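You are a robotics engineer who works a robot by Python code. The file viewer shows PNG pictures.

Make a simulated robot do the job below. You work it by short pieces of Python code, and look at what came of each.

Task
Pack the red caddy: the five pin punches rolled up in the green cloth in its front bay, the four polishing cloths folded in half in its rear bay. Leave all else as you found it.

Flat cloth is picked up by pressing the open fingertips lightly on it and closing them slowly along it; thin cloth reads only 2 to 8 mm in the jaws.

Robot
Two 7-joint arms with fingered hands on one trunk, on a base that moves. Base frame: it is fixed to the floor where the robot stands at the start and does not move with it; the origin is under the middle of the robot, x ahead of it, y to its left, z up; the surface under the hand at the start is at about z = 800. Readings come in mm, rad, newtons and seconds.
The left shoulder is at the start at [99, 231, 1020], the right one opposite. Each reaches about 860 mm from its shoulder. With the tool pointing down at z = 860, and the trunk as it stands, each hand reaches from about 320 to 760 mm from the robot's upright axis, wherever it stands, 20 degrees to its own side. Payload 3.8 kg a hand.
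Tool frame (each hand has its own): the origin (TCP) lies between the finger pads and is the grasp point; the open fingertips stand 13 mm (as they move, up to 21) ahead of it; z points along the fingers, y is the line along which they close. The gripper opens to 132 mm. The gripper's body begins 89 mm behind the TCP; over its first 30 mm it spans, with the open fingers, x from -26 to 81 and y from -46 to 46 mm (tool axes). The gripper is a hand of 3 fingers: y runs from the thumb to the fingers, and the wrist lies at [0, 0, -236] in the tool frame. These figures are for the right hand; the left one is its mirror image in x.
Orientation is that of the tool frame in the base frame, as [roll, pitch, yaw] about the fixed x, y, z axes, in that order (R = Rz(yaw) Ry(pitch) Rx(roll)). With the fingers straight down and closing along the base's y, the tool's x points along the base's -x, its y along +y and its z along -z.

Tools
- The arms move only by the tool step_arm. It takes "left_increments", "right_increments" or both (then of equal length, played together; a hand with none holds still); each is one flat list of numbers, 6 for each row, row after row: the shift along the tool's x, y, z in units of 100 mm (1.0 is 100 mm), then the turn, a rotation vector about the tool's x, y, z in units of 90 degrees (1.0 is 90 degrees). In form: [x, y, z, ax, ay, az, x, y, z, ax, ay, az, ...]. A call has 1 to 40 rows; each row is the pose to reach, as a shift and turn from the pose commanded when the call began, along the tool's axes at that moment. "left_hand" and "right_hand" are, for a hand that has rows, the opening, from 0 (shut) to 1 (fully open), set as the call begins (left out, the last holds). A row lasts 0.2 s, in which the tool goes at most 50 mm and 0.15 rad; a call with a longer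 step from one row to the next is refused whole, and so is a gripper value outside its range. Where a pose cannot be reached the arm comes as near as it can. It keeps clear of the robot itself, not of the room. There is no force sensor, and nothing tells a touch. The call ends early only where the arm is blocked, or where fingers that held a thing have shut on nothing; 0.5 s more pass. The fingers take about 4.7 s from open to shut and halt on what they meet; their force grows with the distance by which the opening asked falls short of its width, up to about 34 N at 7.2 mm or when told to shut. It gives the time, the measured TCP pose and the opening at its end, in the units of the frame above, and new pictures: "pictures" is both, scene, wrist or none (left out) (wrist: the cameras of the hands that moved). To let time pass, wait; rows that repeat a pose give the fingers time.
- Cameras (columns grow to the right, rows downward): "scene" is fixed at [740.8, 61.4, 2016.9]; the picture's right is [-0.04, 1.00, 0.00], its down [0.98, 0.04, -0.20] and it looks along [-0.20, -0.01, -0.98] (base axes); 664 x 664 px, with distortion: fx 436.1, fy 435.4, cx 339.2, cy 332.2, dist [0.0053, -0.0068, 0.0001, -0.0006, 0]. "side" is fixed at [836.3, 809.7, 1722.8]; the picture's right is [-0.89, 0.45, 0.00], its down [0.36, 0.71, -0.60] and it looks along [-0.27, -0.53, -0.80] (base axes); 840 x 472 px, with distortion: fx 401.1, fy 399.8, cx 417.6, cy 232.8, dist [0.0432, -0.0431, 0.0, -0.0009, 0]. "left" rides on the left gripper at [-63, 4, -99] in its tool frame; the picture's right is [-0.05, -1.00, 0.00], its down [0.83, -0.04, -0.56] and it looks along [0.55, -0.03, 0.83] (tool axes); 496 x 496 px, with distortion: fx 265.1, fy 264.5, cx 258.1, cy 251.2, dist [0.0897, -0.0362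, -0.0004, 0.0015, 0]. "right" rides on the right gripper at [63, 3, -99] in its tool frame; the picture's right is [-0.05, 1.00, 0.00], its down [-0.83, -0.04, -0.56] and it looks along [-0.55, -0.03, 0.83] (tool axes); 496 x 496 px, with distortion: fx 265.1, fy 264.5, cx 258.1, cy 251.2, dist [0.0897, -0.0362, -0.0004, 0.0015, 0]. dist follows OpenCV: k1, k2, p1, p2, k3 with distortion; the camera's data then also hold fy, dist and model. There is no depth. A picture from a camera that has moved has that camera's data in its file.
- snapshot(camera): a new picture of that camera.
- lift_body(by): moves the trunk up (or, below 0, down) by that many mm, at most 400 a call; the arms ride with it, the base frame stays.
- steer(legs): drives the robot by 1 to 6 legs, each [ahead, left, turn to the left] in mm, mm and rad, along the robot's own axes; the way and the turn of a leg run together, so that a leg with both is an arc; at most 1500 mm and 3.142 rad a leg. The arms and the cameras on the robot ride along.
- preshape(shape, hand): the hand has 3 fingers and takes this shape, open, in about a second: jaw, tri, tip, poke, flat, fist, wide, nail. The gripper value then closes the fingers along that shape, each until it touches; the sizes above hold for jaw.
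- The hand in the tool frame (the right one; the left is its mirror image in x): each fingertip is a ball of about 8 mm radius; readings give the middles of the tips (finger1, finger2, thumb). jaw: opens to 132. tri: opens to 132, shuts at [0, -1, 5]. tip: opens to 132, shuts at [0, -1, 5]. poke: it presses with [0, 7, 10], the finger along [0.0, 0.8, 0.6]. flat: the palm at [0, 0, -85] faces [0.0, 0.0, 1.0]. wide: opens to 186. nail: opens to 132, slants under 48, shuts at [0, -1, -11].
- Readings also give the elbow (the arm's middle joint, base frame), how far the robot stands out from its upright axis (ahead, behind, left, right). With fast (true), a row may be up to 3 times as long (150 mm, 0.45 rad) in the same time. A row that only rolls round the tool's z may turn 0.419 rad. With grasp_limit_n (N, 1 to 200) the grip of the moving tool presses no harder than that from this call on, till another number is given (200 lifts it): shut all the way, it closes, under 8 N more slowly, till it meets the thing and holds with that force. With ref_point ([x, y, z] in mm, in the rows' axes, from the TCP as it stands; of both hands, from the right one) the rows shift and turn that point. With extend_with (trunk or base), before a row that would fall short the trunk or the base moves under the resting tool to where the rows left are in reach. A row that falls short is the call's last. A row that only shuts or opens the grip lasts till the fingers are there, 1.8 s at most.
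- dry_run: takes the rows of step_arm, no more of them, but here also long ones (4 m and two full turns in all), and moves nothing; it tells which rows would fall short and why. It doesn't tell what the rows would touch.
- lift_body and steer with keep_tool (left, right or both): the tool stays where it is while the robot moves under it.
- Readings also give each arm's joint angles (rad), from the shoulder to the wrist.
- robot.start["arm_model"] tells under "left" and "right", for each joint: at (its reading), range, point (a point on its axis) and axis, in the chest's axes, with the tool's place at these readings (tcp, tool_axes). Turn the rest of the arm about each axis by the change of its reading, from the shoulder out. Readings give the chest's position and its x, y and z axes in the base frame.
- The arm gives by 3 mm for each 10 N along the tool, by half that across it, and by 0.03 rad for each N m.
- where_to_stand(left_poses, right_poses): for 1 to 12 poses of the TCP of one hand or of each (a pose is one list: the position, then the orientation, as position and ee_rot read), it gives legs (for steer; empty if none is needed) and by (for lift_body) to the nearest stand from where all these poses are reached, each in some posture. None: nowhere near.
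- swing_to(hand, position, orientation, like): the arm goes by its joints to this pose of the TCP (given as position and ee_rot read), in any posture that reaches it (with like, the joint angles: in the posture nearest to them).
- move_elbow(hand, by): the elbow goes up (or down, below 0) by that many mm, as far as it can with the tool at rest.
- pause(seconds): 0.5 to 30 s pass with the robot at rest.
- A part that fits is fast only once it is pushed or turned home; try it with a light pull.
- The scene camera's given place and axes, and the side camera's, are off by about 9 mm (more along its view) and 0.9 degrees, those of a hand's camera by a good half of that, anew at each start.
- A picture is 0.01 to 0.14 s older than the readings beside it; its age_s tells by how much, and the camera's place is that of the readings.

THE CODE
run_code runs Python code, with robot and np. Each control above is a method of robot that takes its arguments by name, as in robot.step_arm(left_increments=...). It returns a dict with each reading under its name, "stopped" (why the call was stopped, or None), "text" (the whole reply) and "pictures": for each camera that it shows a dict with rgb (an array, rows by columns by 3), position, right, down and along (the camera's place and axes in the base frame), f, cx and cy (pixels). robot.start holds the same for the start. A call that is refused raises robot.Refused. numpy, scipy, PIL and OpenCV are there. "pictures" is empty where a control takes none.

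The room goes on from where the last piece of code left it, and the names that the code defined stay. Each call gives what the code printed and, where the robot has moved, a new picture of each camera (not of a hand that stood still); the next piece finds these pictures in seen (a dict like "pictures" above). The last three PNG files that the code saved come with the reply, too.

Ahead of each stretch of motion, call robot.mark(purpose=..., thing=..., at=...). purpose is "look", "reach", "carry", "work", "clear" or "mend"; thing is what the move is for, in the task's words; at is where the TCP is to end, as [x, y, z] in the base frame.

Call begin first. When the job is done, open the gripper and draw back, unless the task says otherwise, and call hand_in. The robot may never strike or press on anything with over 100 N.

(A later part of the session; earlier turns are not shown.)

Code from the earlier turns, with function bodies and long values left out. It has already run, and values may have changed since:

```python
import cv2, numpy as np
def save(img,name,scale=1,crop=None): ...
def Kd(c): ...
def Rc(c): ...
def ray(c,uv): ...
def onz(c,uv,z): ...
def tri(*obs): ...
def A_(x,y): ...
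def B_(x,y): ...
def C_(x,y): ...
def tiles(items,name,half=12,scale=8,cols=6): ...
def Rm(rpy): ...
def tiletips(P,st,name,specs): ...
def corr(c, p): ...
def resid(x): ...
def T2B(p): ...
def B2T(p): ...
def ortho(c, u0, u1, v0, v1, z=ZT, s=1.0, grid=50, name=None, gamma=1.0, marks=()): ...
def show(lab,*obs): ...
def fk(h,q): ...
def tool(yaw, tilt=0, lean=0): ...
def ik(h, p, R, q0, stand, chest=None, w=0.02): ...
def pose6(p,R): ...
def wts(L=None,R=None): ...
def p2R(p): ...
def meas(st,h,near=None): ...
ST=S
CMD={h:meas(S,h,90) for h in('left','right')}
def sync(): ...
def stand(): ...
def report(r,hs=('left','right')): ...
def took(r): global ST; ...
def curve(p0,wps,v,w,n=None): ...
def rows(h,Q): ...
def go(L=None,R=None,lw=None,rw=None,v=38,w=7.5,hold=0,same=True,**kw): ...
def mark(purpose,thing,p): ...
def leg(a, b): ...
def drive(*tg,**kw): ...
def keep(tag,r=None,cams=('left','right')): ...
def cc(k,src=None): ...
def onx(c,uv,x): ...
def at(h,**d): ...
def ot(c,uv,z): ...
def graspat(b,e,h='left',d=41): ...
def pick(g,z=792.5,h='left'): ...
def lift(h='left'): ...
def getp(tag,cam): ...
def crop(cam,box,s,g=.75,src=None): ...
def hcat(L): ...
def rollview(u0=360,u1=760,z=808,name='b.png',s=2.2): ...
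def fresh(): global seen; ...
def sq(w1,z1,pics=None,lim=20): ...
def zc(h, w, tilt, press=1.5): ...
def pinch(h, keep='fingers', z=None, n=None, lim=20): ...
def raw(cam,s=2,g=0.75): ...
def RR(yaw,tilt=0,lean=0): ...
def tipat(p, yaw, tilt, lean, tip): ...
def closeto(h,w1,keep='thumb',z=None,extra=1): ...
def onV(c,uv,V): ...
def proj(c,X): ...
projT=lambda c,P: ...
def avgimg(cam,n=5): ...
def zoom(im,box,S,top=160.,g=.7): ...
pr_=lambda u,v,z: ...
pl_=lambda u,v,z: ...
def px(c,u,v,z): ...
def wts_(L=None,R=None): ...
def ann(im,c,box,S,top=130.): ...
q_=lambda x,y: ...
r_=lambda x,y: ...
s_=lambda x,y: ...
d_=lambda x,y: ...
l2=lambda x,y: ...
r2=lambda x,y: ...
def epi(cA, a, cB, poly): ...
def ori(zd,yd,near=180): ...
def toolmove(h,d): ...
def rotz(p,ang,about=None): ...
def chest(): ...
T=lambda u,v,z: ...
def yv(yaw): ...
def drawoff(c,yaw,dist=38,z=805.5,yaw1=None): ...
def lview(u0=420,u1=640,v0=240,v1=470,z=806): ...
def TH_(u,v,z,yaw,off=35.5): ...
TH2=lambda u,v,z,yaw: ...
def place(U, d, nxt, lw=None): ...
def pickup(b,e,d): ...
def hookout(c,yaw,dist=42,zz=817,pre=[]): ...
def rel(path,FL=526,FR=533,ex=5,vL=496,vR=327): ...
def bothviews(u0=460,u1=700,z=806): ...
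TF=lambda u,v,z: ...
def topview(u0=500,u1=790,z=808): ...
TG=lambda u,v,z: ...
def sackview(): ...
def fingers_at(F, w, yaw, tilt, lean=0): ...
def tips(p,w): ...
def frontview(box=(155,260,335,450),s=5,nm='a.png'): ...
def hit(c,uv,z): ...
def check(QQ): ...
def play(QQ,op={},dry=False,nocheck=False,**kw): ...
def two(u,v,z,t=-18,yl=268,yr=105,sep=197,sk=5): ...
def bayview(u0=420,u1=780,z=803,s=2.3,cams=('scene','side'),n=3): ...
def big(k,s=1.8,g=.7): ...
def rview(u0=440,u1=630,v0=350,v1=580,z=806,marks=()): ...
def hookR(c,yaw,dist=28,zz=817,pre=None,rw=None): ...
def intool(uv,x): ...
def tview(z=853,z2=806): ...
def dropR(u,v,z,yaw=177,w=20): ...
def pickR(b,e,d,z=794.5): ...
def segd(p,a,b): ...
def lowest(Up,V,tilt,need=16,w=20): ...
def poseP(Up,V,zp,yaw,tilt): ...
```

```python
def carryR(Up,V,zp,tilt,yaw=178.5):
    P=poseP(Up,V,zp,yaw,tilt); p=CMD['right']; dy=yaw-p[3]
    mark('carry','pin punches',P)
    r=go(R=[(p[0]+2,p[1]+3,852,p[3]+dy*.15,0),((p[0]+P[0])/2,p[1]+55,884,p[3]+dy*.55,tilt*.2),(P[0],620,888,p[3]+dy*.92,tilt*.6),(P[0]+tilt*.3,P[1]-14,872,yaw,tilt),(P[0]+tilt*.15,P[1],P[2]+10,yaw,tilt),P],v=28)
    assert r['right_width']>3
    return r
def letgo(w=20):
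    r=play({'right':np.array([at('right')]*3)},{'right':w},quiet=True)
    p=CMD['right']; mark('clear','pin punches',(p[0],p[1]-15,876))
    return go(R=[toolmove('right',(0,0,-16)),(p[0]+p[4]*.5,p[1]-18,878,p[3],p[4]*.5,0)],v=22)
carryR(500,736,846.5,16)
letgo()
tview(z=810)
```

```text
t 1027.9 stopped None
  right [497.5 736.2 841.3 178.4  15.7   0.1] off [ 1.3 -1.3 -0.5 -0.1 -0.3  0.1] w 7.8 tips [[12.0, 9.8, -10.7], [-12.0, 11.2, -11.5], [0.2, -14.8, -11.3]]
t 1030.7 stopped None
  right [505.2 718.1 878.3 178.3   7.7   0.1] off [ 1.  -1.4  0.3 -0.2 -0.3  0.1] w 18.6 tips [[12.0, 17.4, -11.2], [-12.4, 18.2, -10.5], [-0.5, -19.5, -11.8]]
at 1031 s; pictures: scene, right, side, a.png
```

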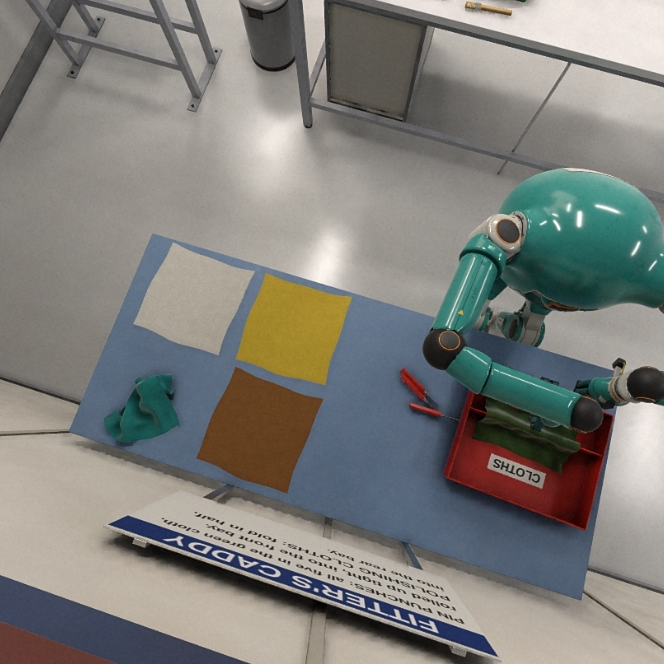

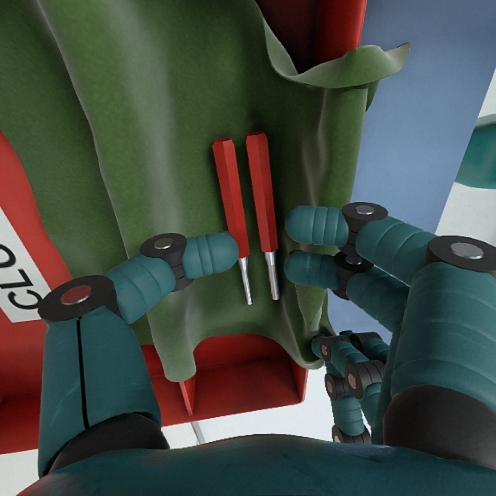

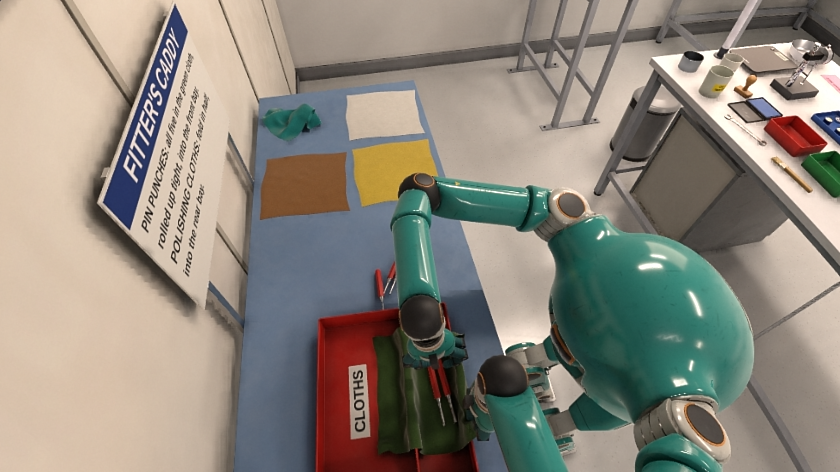

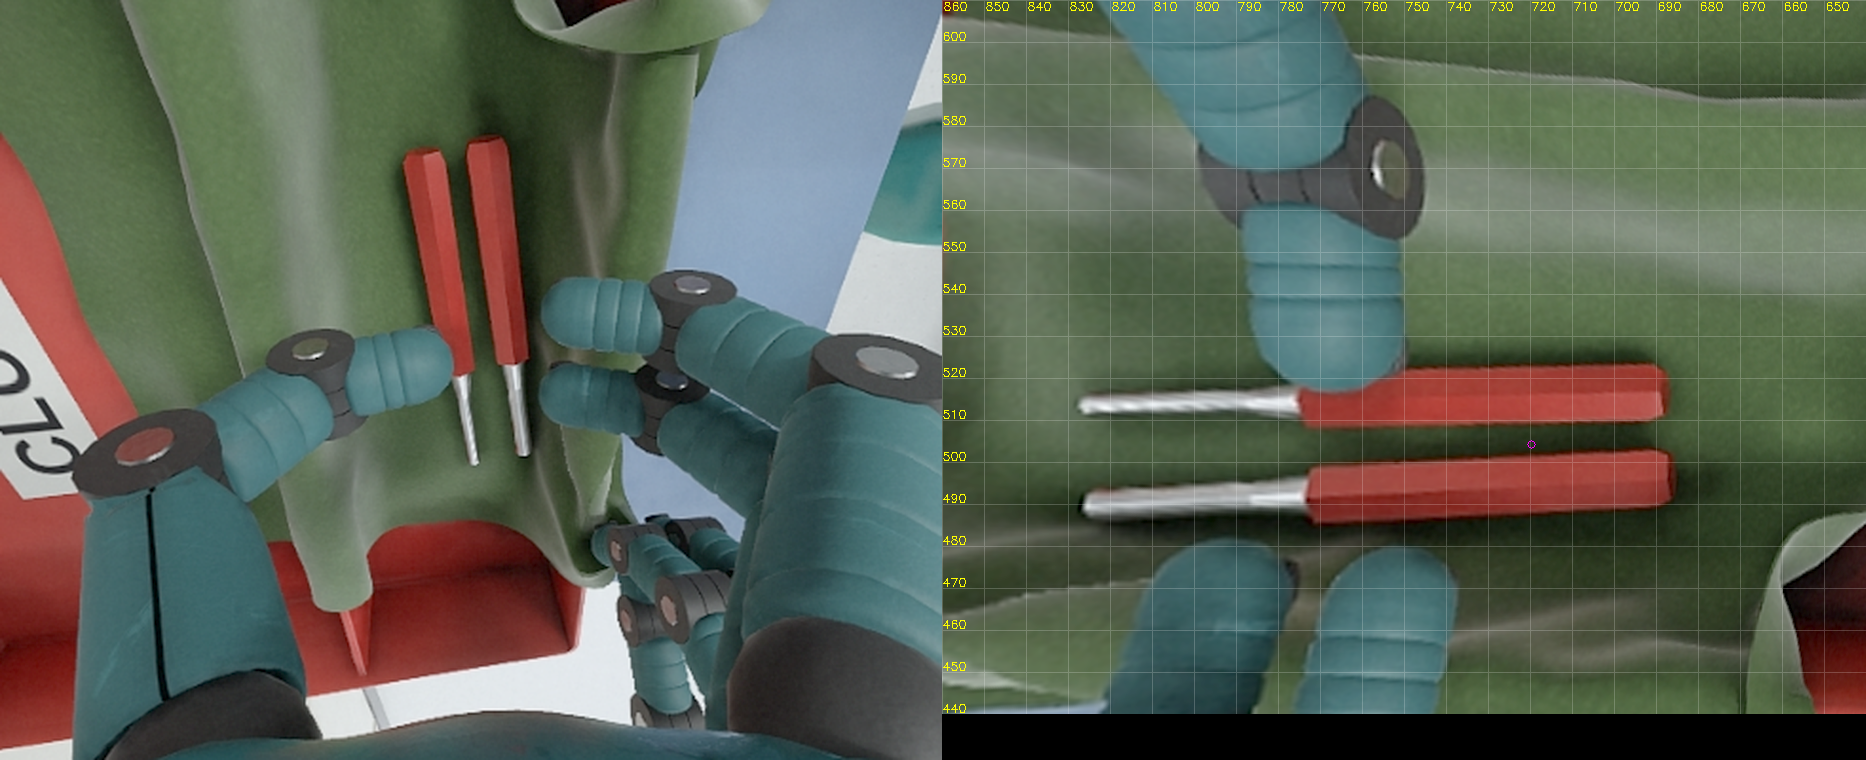

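```python
c=(537.5,415.5); yaw=152
mark('reach','pin punches',TH2(*c,830,yaw))
r=go(R=[(505,600,886,169,3),(498,480,866,155),TH2(*c,832,yaw)],rw=76,v=28)
m=meas(ST,'right'); f,t=tips(m,77); print(m,t)
rview(440,630,340,570,z=807,marks=[t[:2]])
```

```text
t 1033.8 stopped None
  right [497.3 436.2 831.3 152.   -0.1  -0. ] off [ 1.  -1.2 -0.7  0.  -0.1 -0. ] w 76.3 tips [[12.2, 45.9, 4.8], [-12.8, 46.0, 4.6], [-0.5, -48.1, 3.9]]
[497.26570441 436.20852721 831.3        152.03576155  -0.08059774  -0.0427901 ] [538.34194833 414.40074861 827.37406343]
at 1034 s; pictures: scene, right, side, a.png
```

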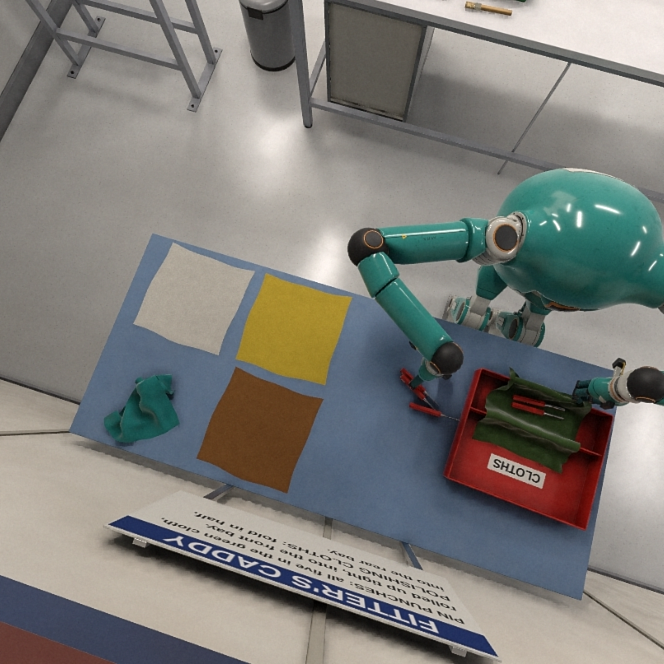

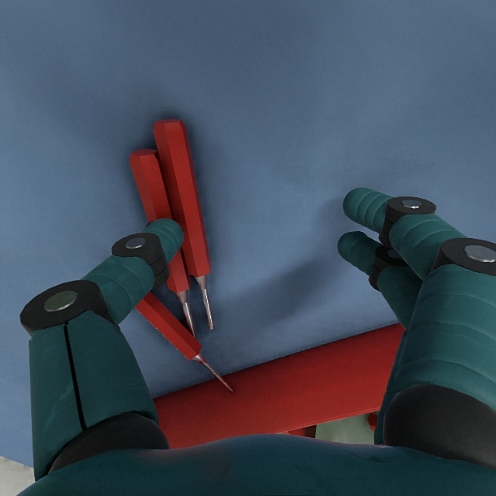

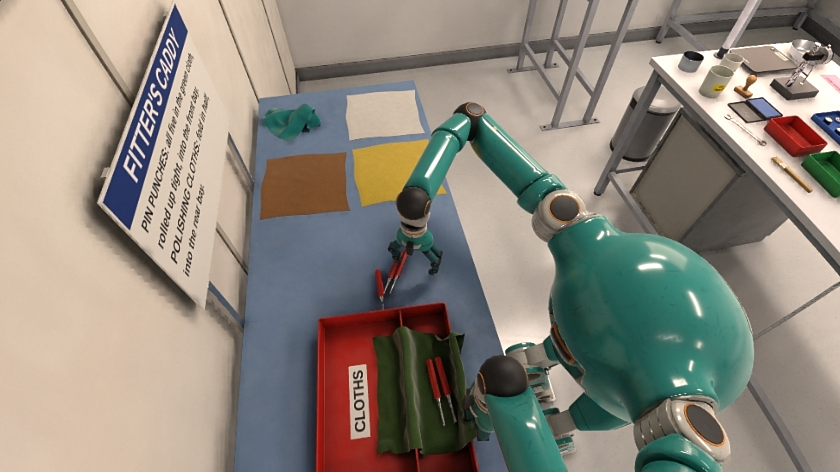

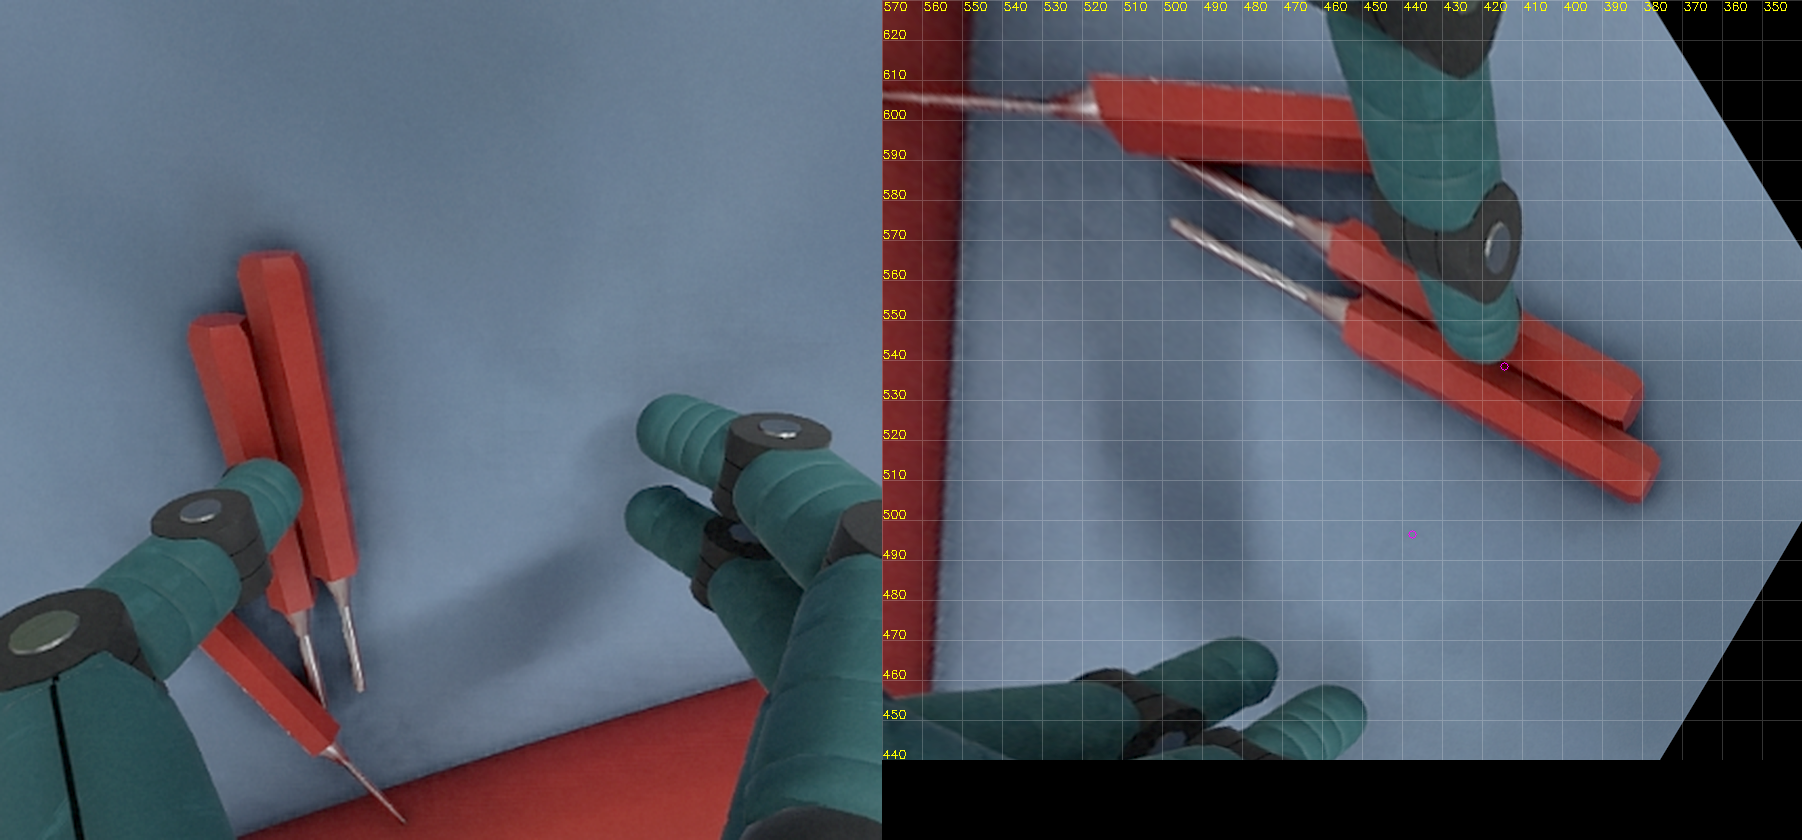

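```python
r=hookR((538.5,421.5),152,dist=38)
rview(440,630,340,570,z=806)
```

```text
t 1038.3 stopped None
  right [494.6 443.6 827.8 152.   -0.   -0. ] off [ 1.1 -1.9 -1.2  0.  -0.  -0. ] w 24.5 tips [[12.5, 18.4, -10.8], [-12.4, 19.5, -10.6], [0.0, -21.9, -12.4]]
at 1038 s; pictures: scene, right, side, a.png
```

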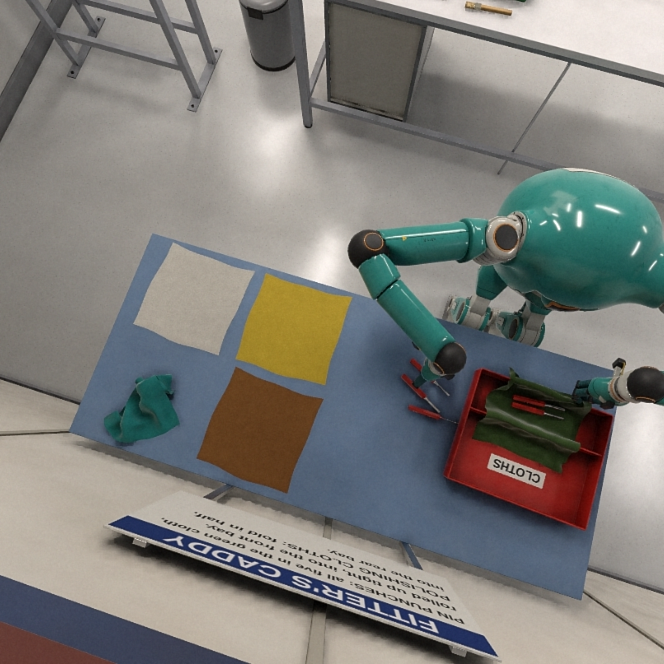

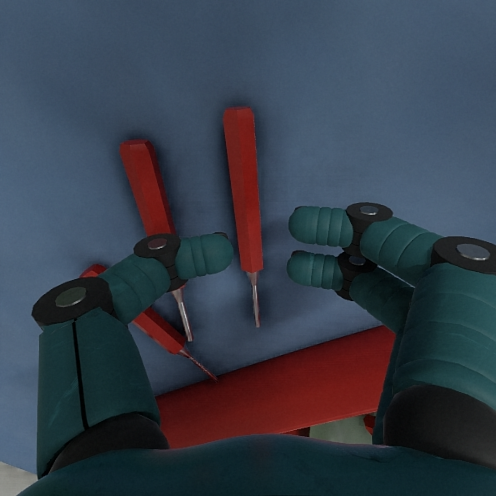

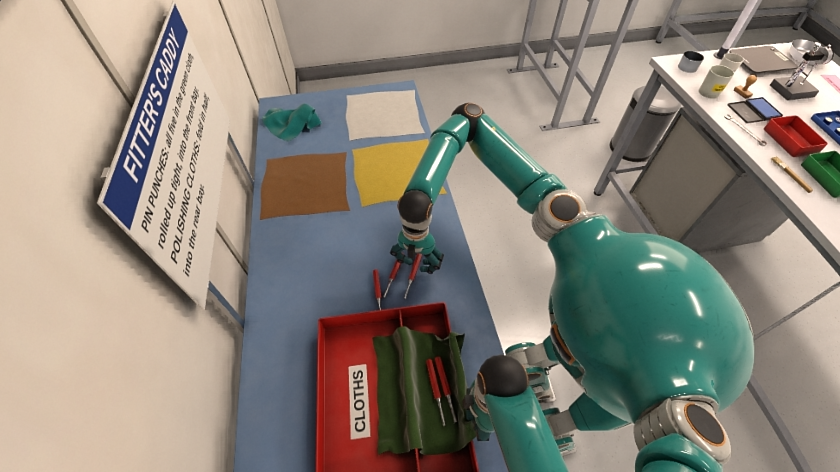

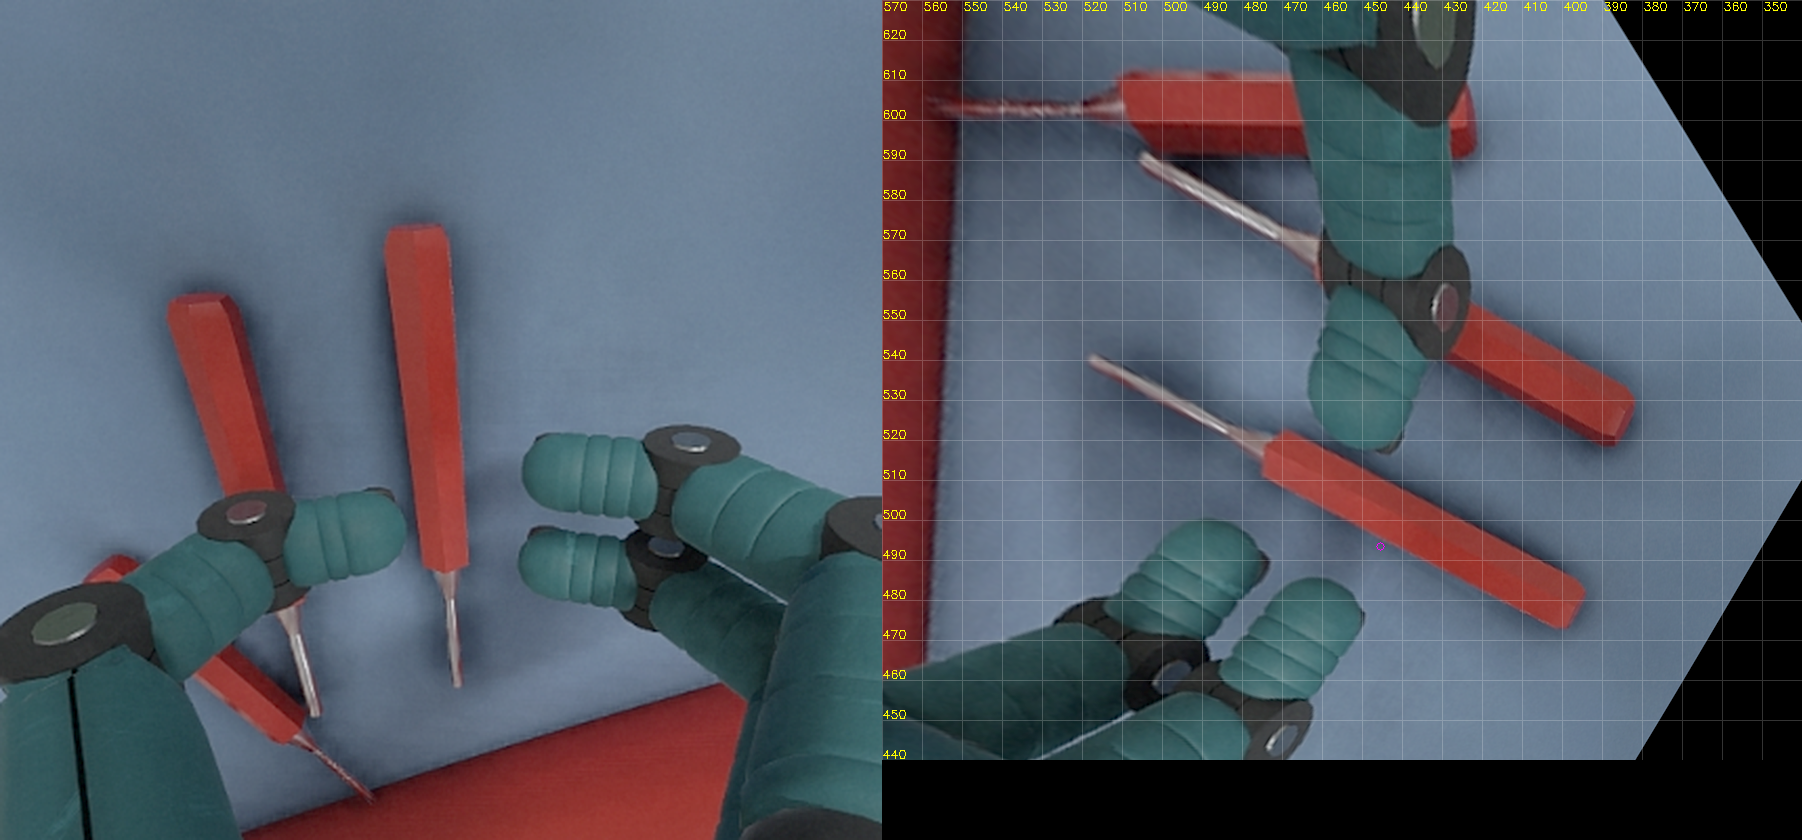

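```python
r=pickR((478,397),(516,472),45)
assert r['right_width']>5
print(lowest(508,734,9))
carryR(508,734,844,9,yaw=180.5)
letgo()
tview(z=812)
```

```text
[499.7 436.5 153.1]
t 1040.0 stopped None
  right [501.8 434.7 803.  153.   -1.8  -0.6] off [ 2.2 -1.8  8.5 -0.2 -1.8 -0.6] w 23.9 tips [[12.1, 19.7, -12.2], [-11.8, 19.7, -10.9], [-0.5, -20.9, -12.5]]
t 1040.9 stopped None
  right [501.  435.  803.2 153.2  -0.6  -0.3] off [ 1.4 -1.5  1.7  0.1 -0.6 -0.3] w 9.6 tips [[11.9, 13.7, -11.0], [-12.8, 12.7, -8.9], [-0.2, -13.5, -12.5]]
t 1042.3 stopped None
  right [500.4 434.6 822.9 153.1  -0.1  -0.1] off [ 0.7 -1.9 -0.6 -0.  -0.1 -0.1] w 7.4 tips [[12.0, 11.1, -11.1], [-11.5, 11.0, -10.6], [-0.2, -13.5, -12.5]]
843.5
t 1045.5 stopped None
  right [505.9 734.2 838.2 180.5   8.9   0.2] off [ 1.  -1.3 -0.8 -0.  -0.1  0.2] w 7.1 tips [[12.0, 11.1, -11.1], [-11.5, 11.0, -10.6], [-0.2, -13.5, -12.5]]
t 1048.7 stopped None
  right [510.6 716.  877.9 180.5   4.4   0.4] off [ 1.2 -1.5 -0.1 -0.  -0.1  0.4] w 20.1 tips [[11.8, 18.1, -11.2], [-12.0, 18.1, -10.2], [-0.1, -18.6, -11.7]]
at 1049 s; pictures: scene, right, side, a.png
```

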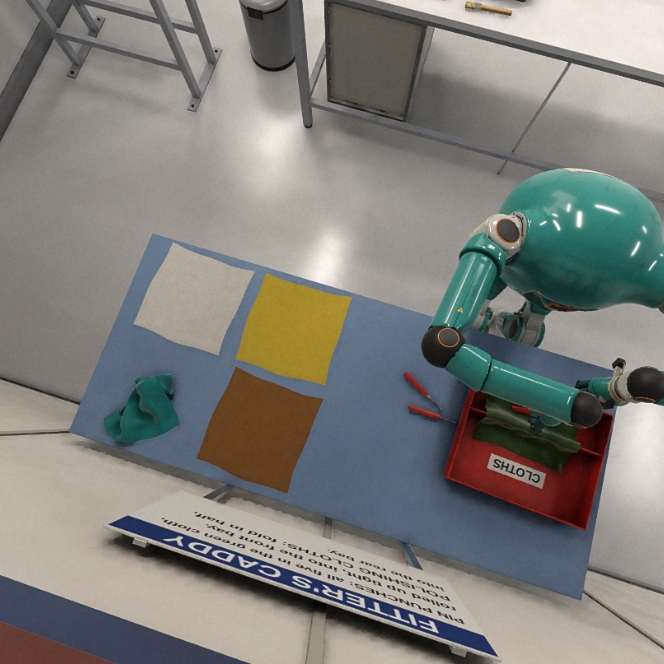

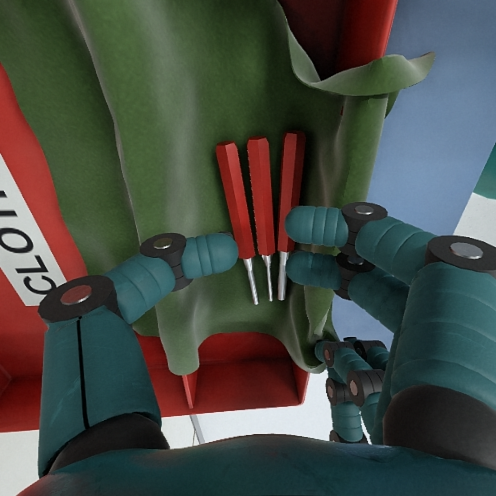

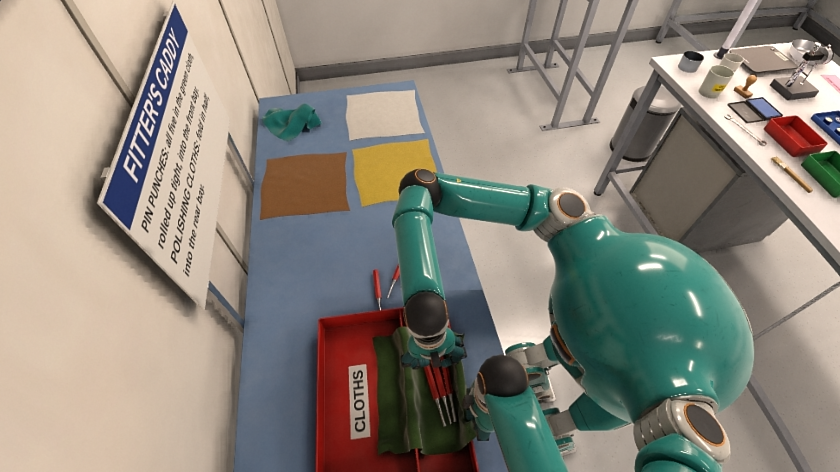

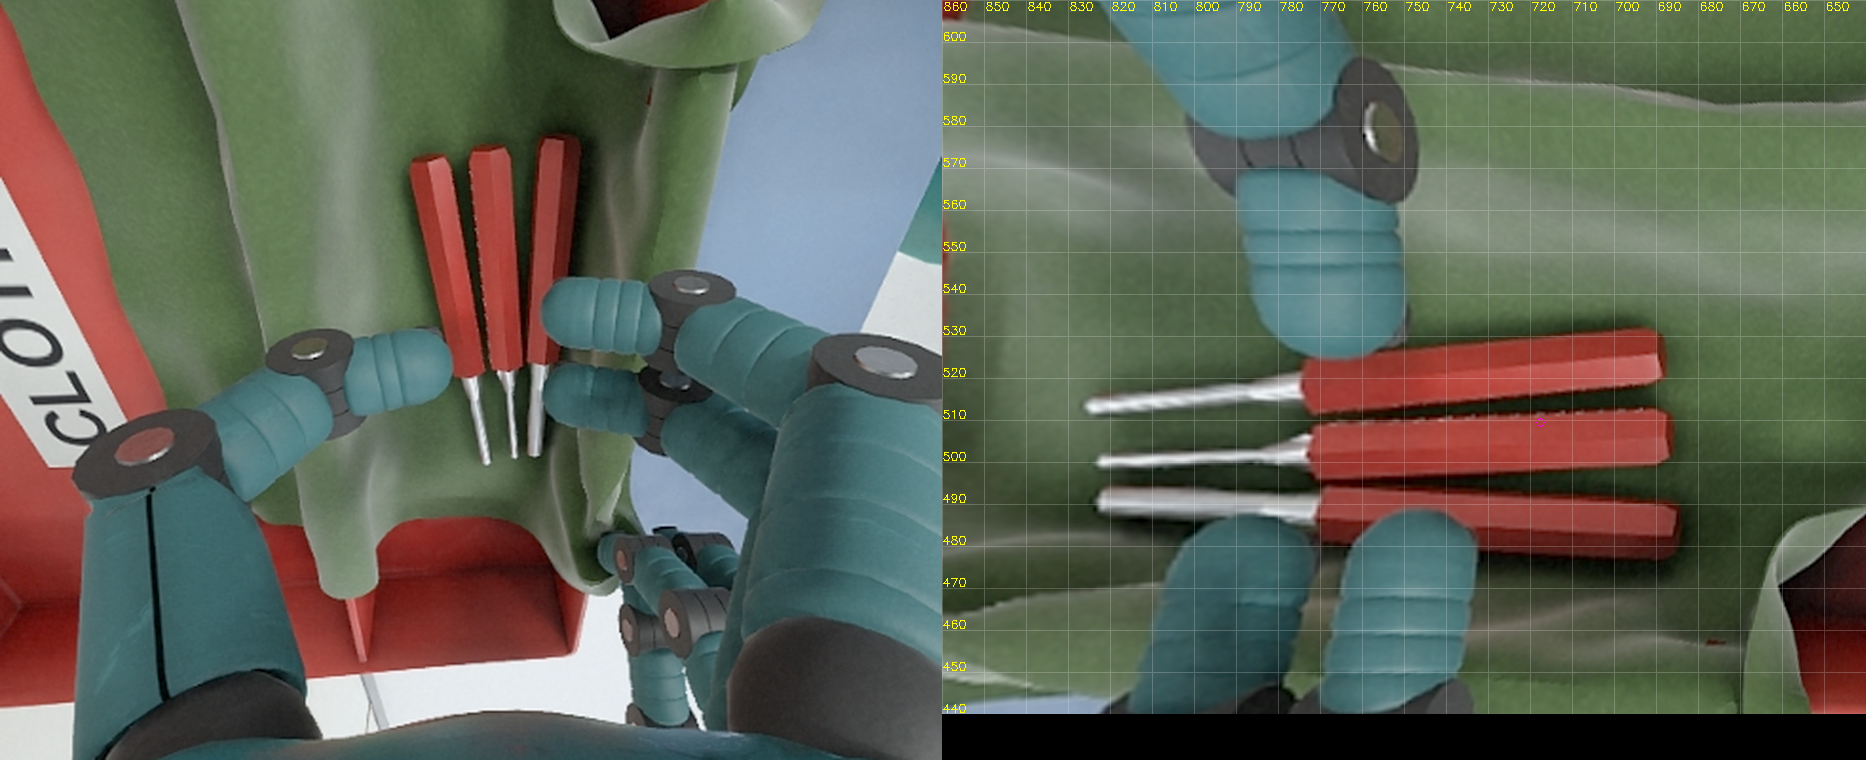

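```python
g=graspat(np.array((527,385.)),np.array((566,460.)),'right',42); print(g)
mark('reach','pin punches',(g[0],g[1],795))
r=go(R=[(520,600,886,171,2),(540,470,866,156),(g[0],g[1],826,g[2])],rw=25,v=32)
rview(460,650,340,570,z=806)
```

```text
(np.float64(547.7076401408154), np.float64(421.57107654688997), np.float64(152.52556837372288))
t 1051.6 stopped None
  right [548.3 420.  825.1 152.3   0.2   0.3] off [ 0.6 -1.6 -0.9 -0.3  0.2  0.3] w 23.2 tips [[12.0, 20.3, -11.4], [-12.3, 20.5, -9.9], [0.4, -20.9, -12.0]]
at 1052 s; pictures: scene, right, side, a.png
```

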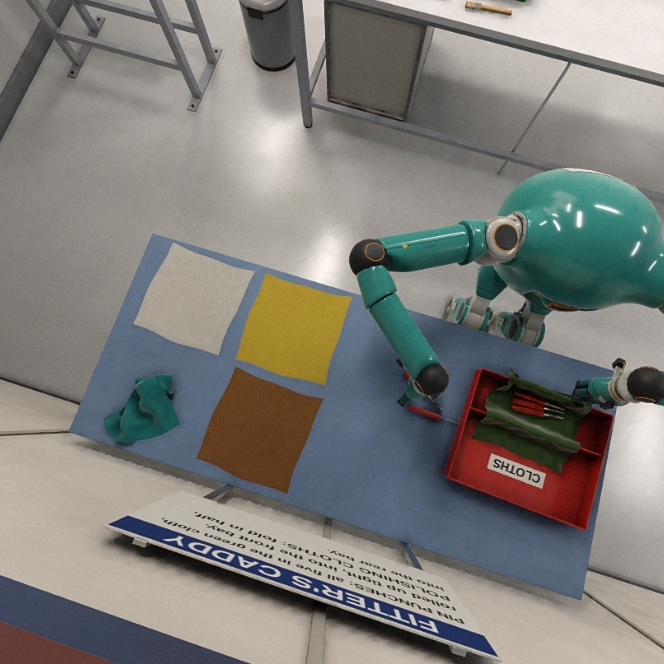

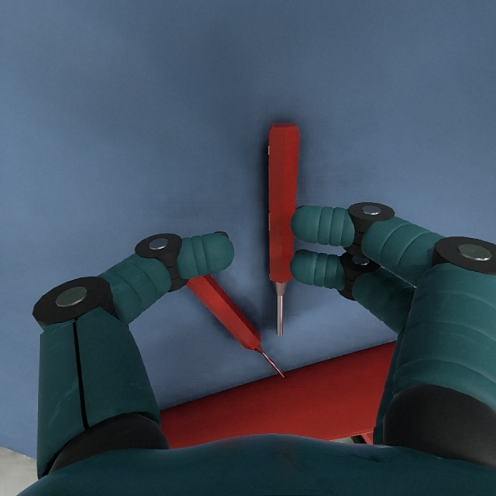

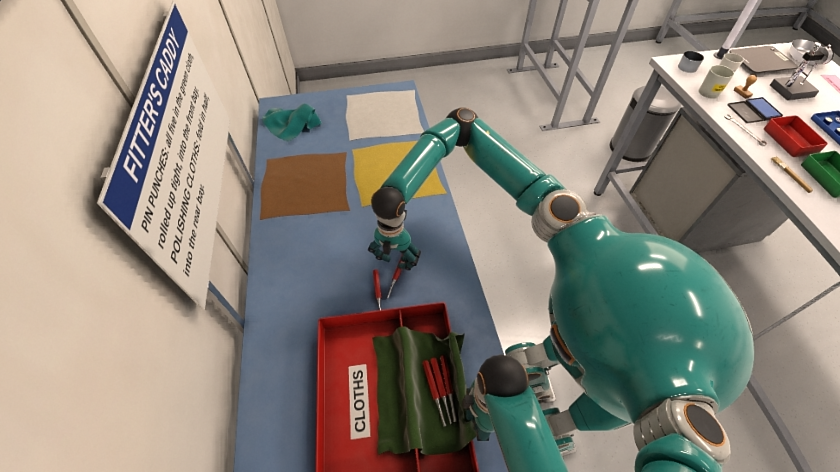

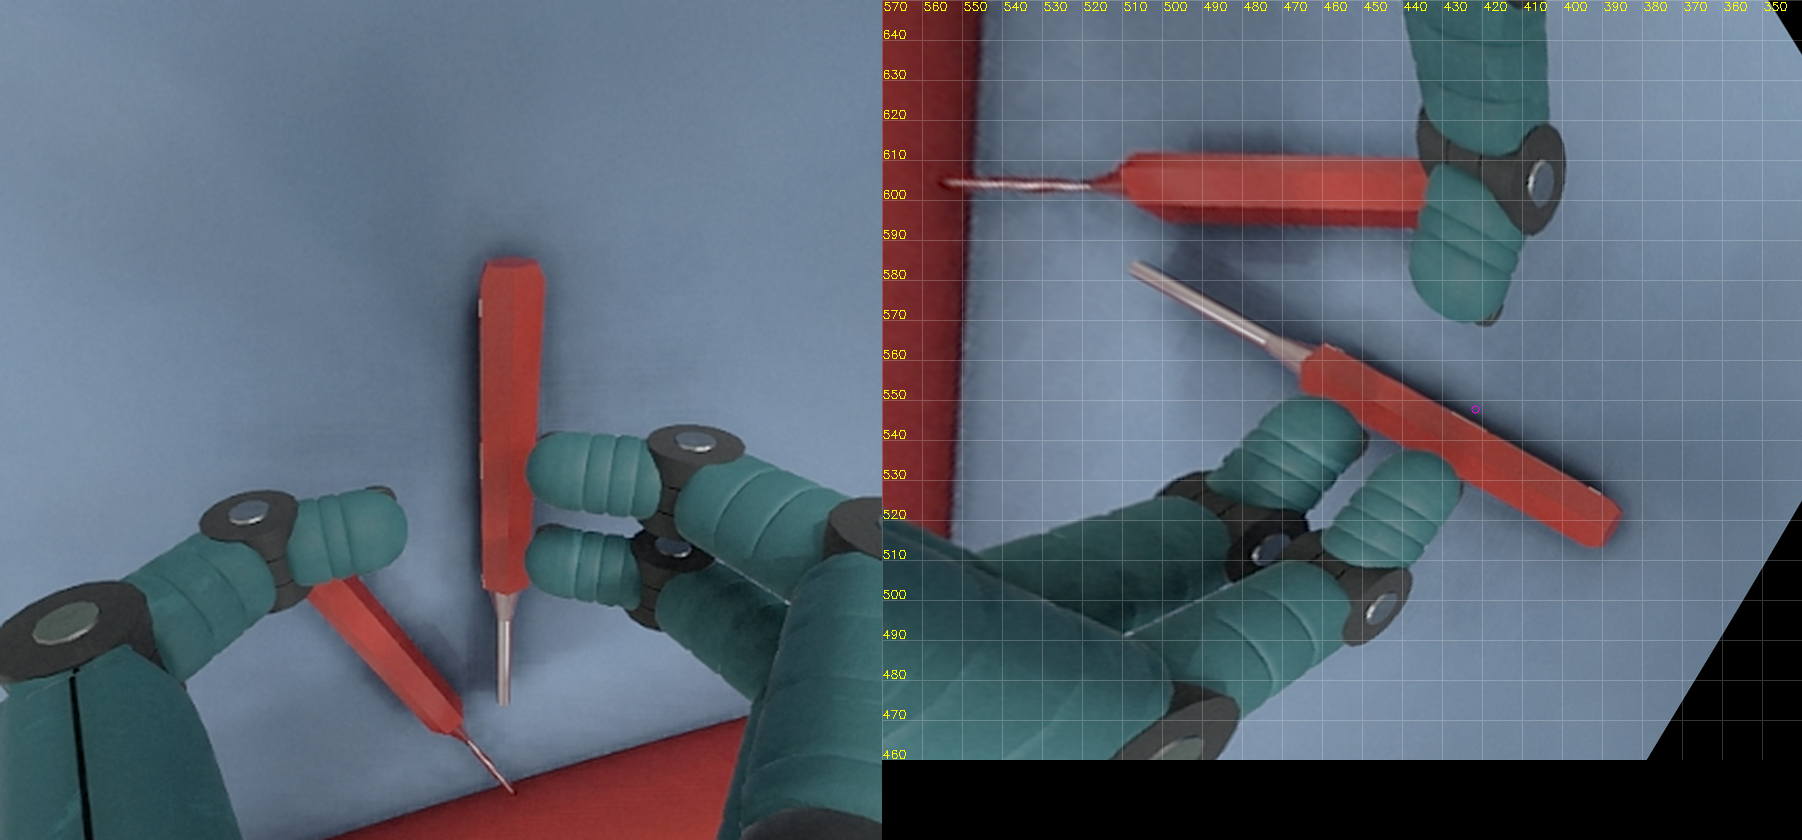

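```python
r=pickR((518,388),(558,462),45)
assert r['right_width']>5
print(lowest(514,734,3))
carryR(514,734,844,3,yaw=183)
letgo()
tview(z=815)
```

```text
[540.7 426.9 151.6]
t 1053.0 stopped None
  right [541.5 425.3 796.5 151.9   0.1   0.2] off [ 0.8 -1.5  2.   0.3  0.1  0.2] w 23.9 tips [[12.0, 20.3, -11.4], [-11.8, 19.6, -10.7], [0.4, -20.9, -12.0]]
t 1054.6 stopped None
  right [541.5 425.9 796.3 151.9   0.1   0.2] off [ 0.8 -1.   1.3  0.3  0.1  0.2] w 12.4 tips [[12.1, 13.3, -10.6], [-12.2, 12.6, -11.4], [-0.3, -15.2, -12.9]]
t 1056.1 stopped None
  right [541.3 425.2 815.9 151.9   0.2   0.3] off [ 0.6 -1.7 -1.1  0.3  0.2  0.3] w 8.7 tips [[12.3, 12.0, -10.9], [-12.2, 12.2, -11.0], [0.7, -13.7, -11.6]]
843.0
t 1059.9 stopped None
  right [512.5 734.2 838.5 182.8   3.    0.4] off [ 1.  -1.3 -0.4 -0.2  0.   0.4] w 8.4 tips [[12.0, 10.9, -11.2], [-11.9, 10.9, -10.8], [0.7, -13.7, -11.6]]
t 1063.0 stopped None
  right [514.1 716.1 878.3 182.9   1.6   0.1] off [ 1.1 -1.3  0.3 -0.1  0.1  0.1] w 19.8 tips [[10.8, 18.2, -10.8], [-11.4, 18.2, -11.0], [0.0, -19.1, -12.3]]
at 1063 s; pictures: scene, right, side, a.png
```

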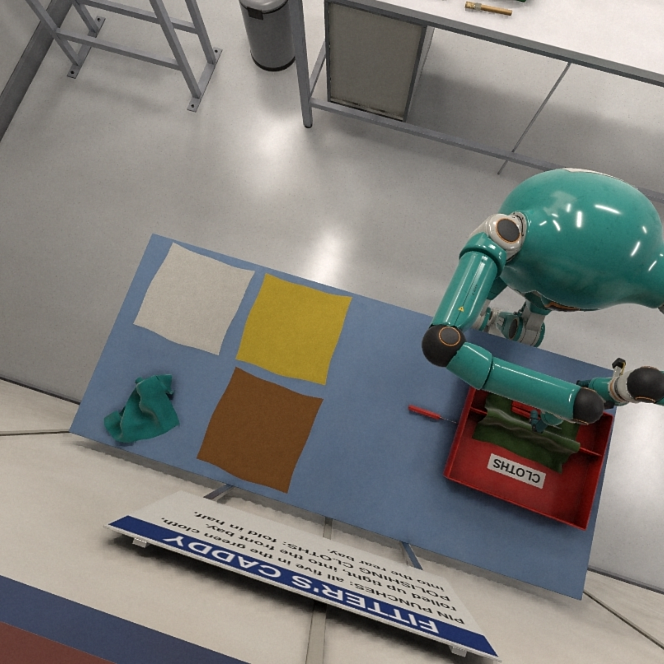

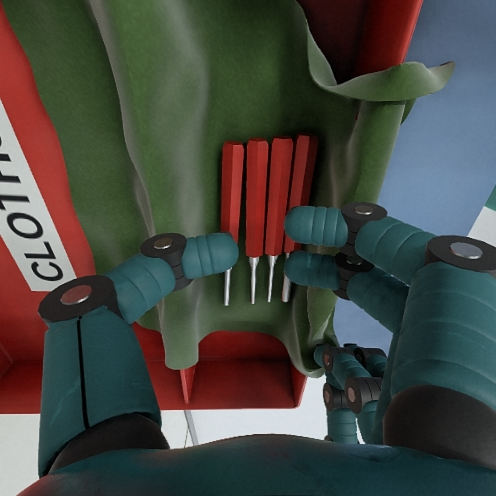

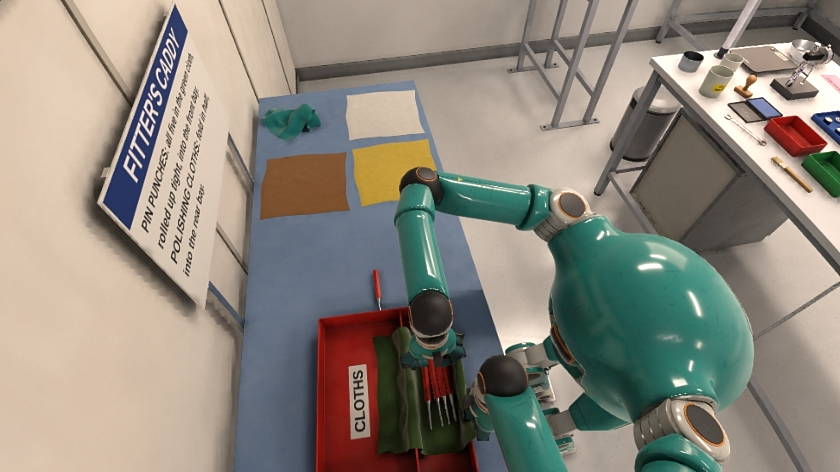

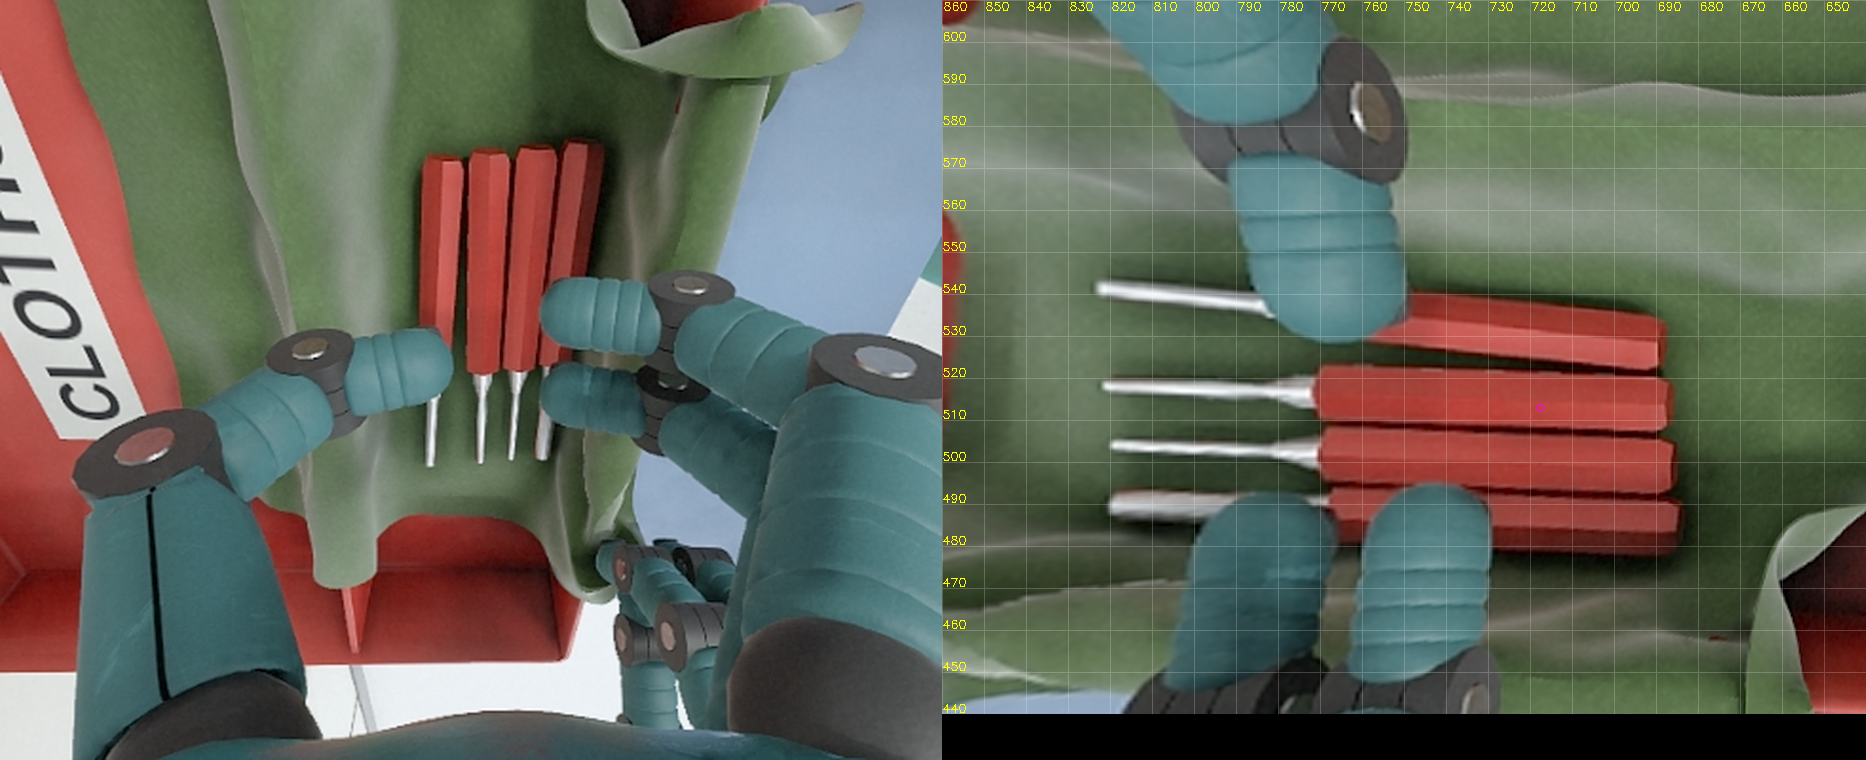

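```python
g=graspat(np.array((601.5,422.)),np.array((603,507.)),'right',43); print(g)
mark('reach','pin punches',(g[0],g[1],795))
r=go(R=[(540,600,886,181,0),(590,490,868,179),(g[0],g[1],826,g[2])],rw=25,v=32)
rview(500,690,350,580,z=806)
```

```text
(np.float64(603.7584718916129), np.float64(464.96683959421256), np.float64(178.98900294766958))
t 1065.9 stopped None
  right [605.3 463.6 825.2 179.   -0.    0.1] off [ 1.5 -1.4 -0.8  0.  -0.   0.1] w 24.2 tips [[12.4, 21.4, -11.1], [-12.0, 20.9, -11.4], [-0.8, -20.7, -11.9]]
at 1066 s; pictures: scene, right, side, a.png
```

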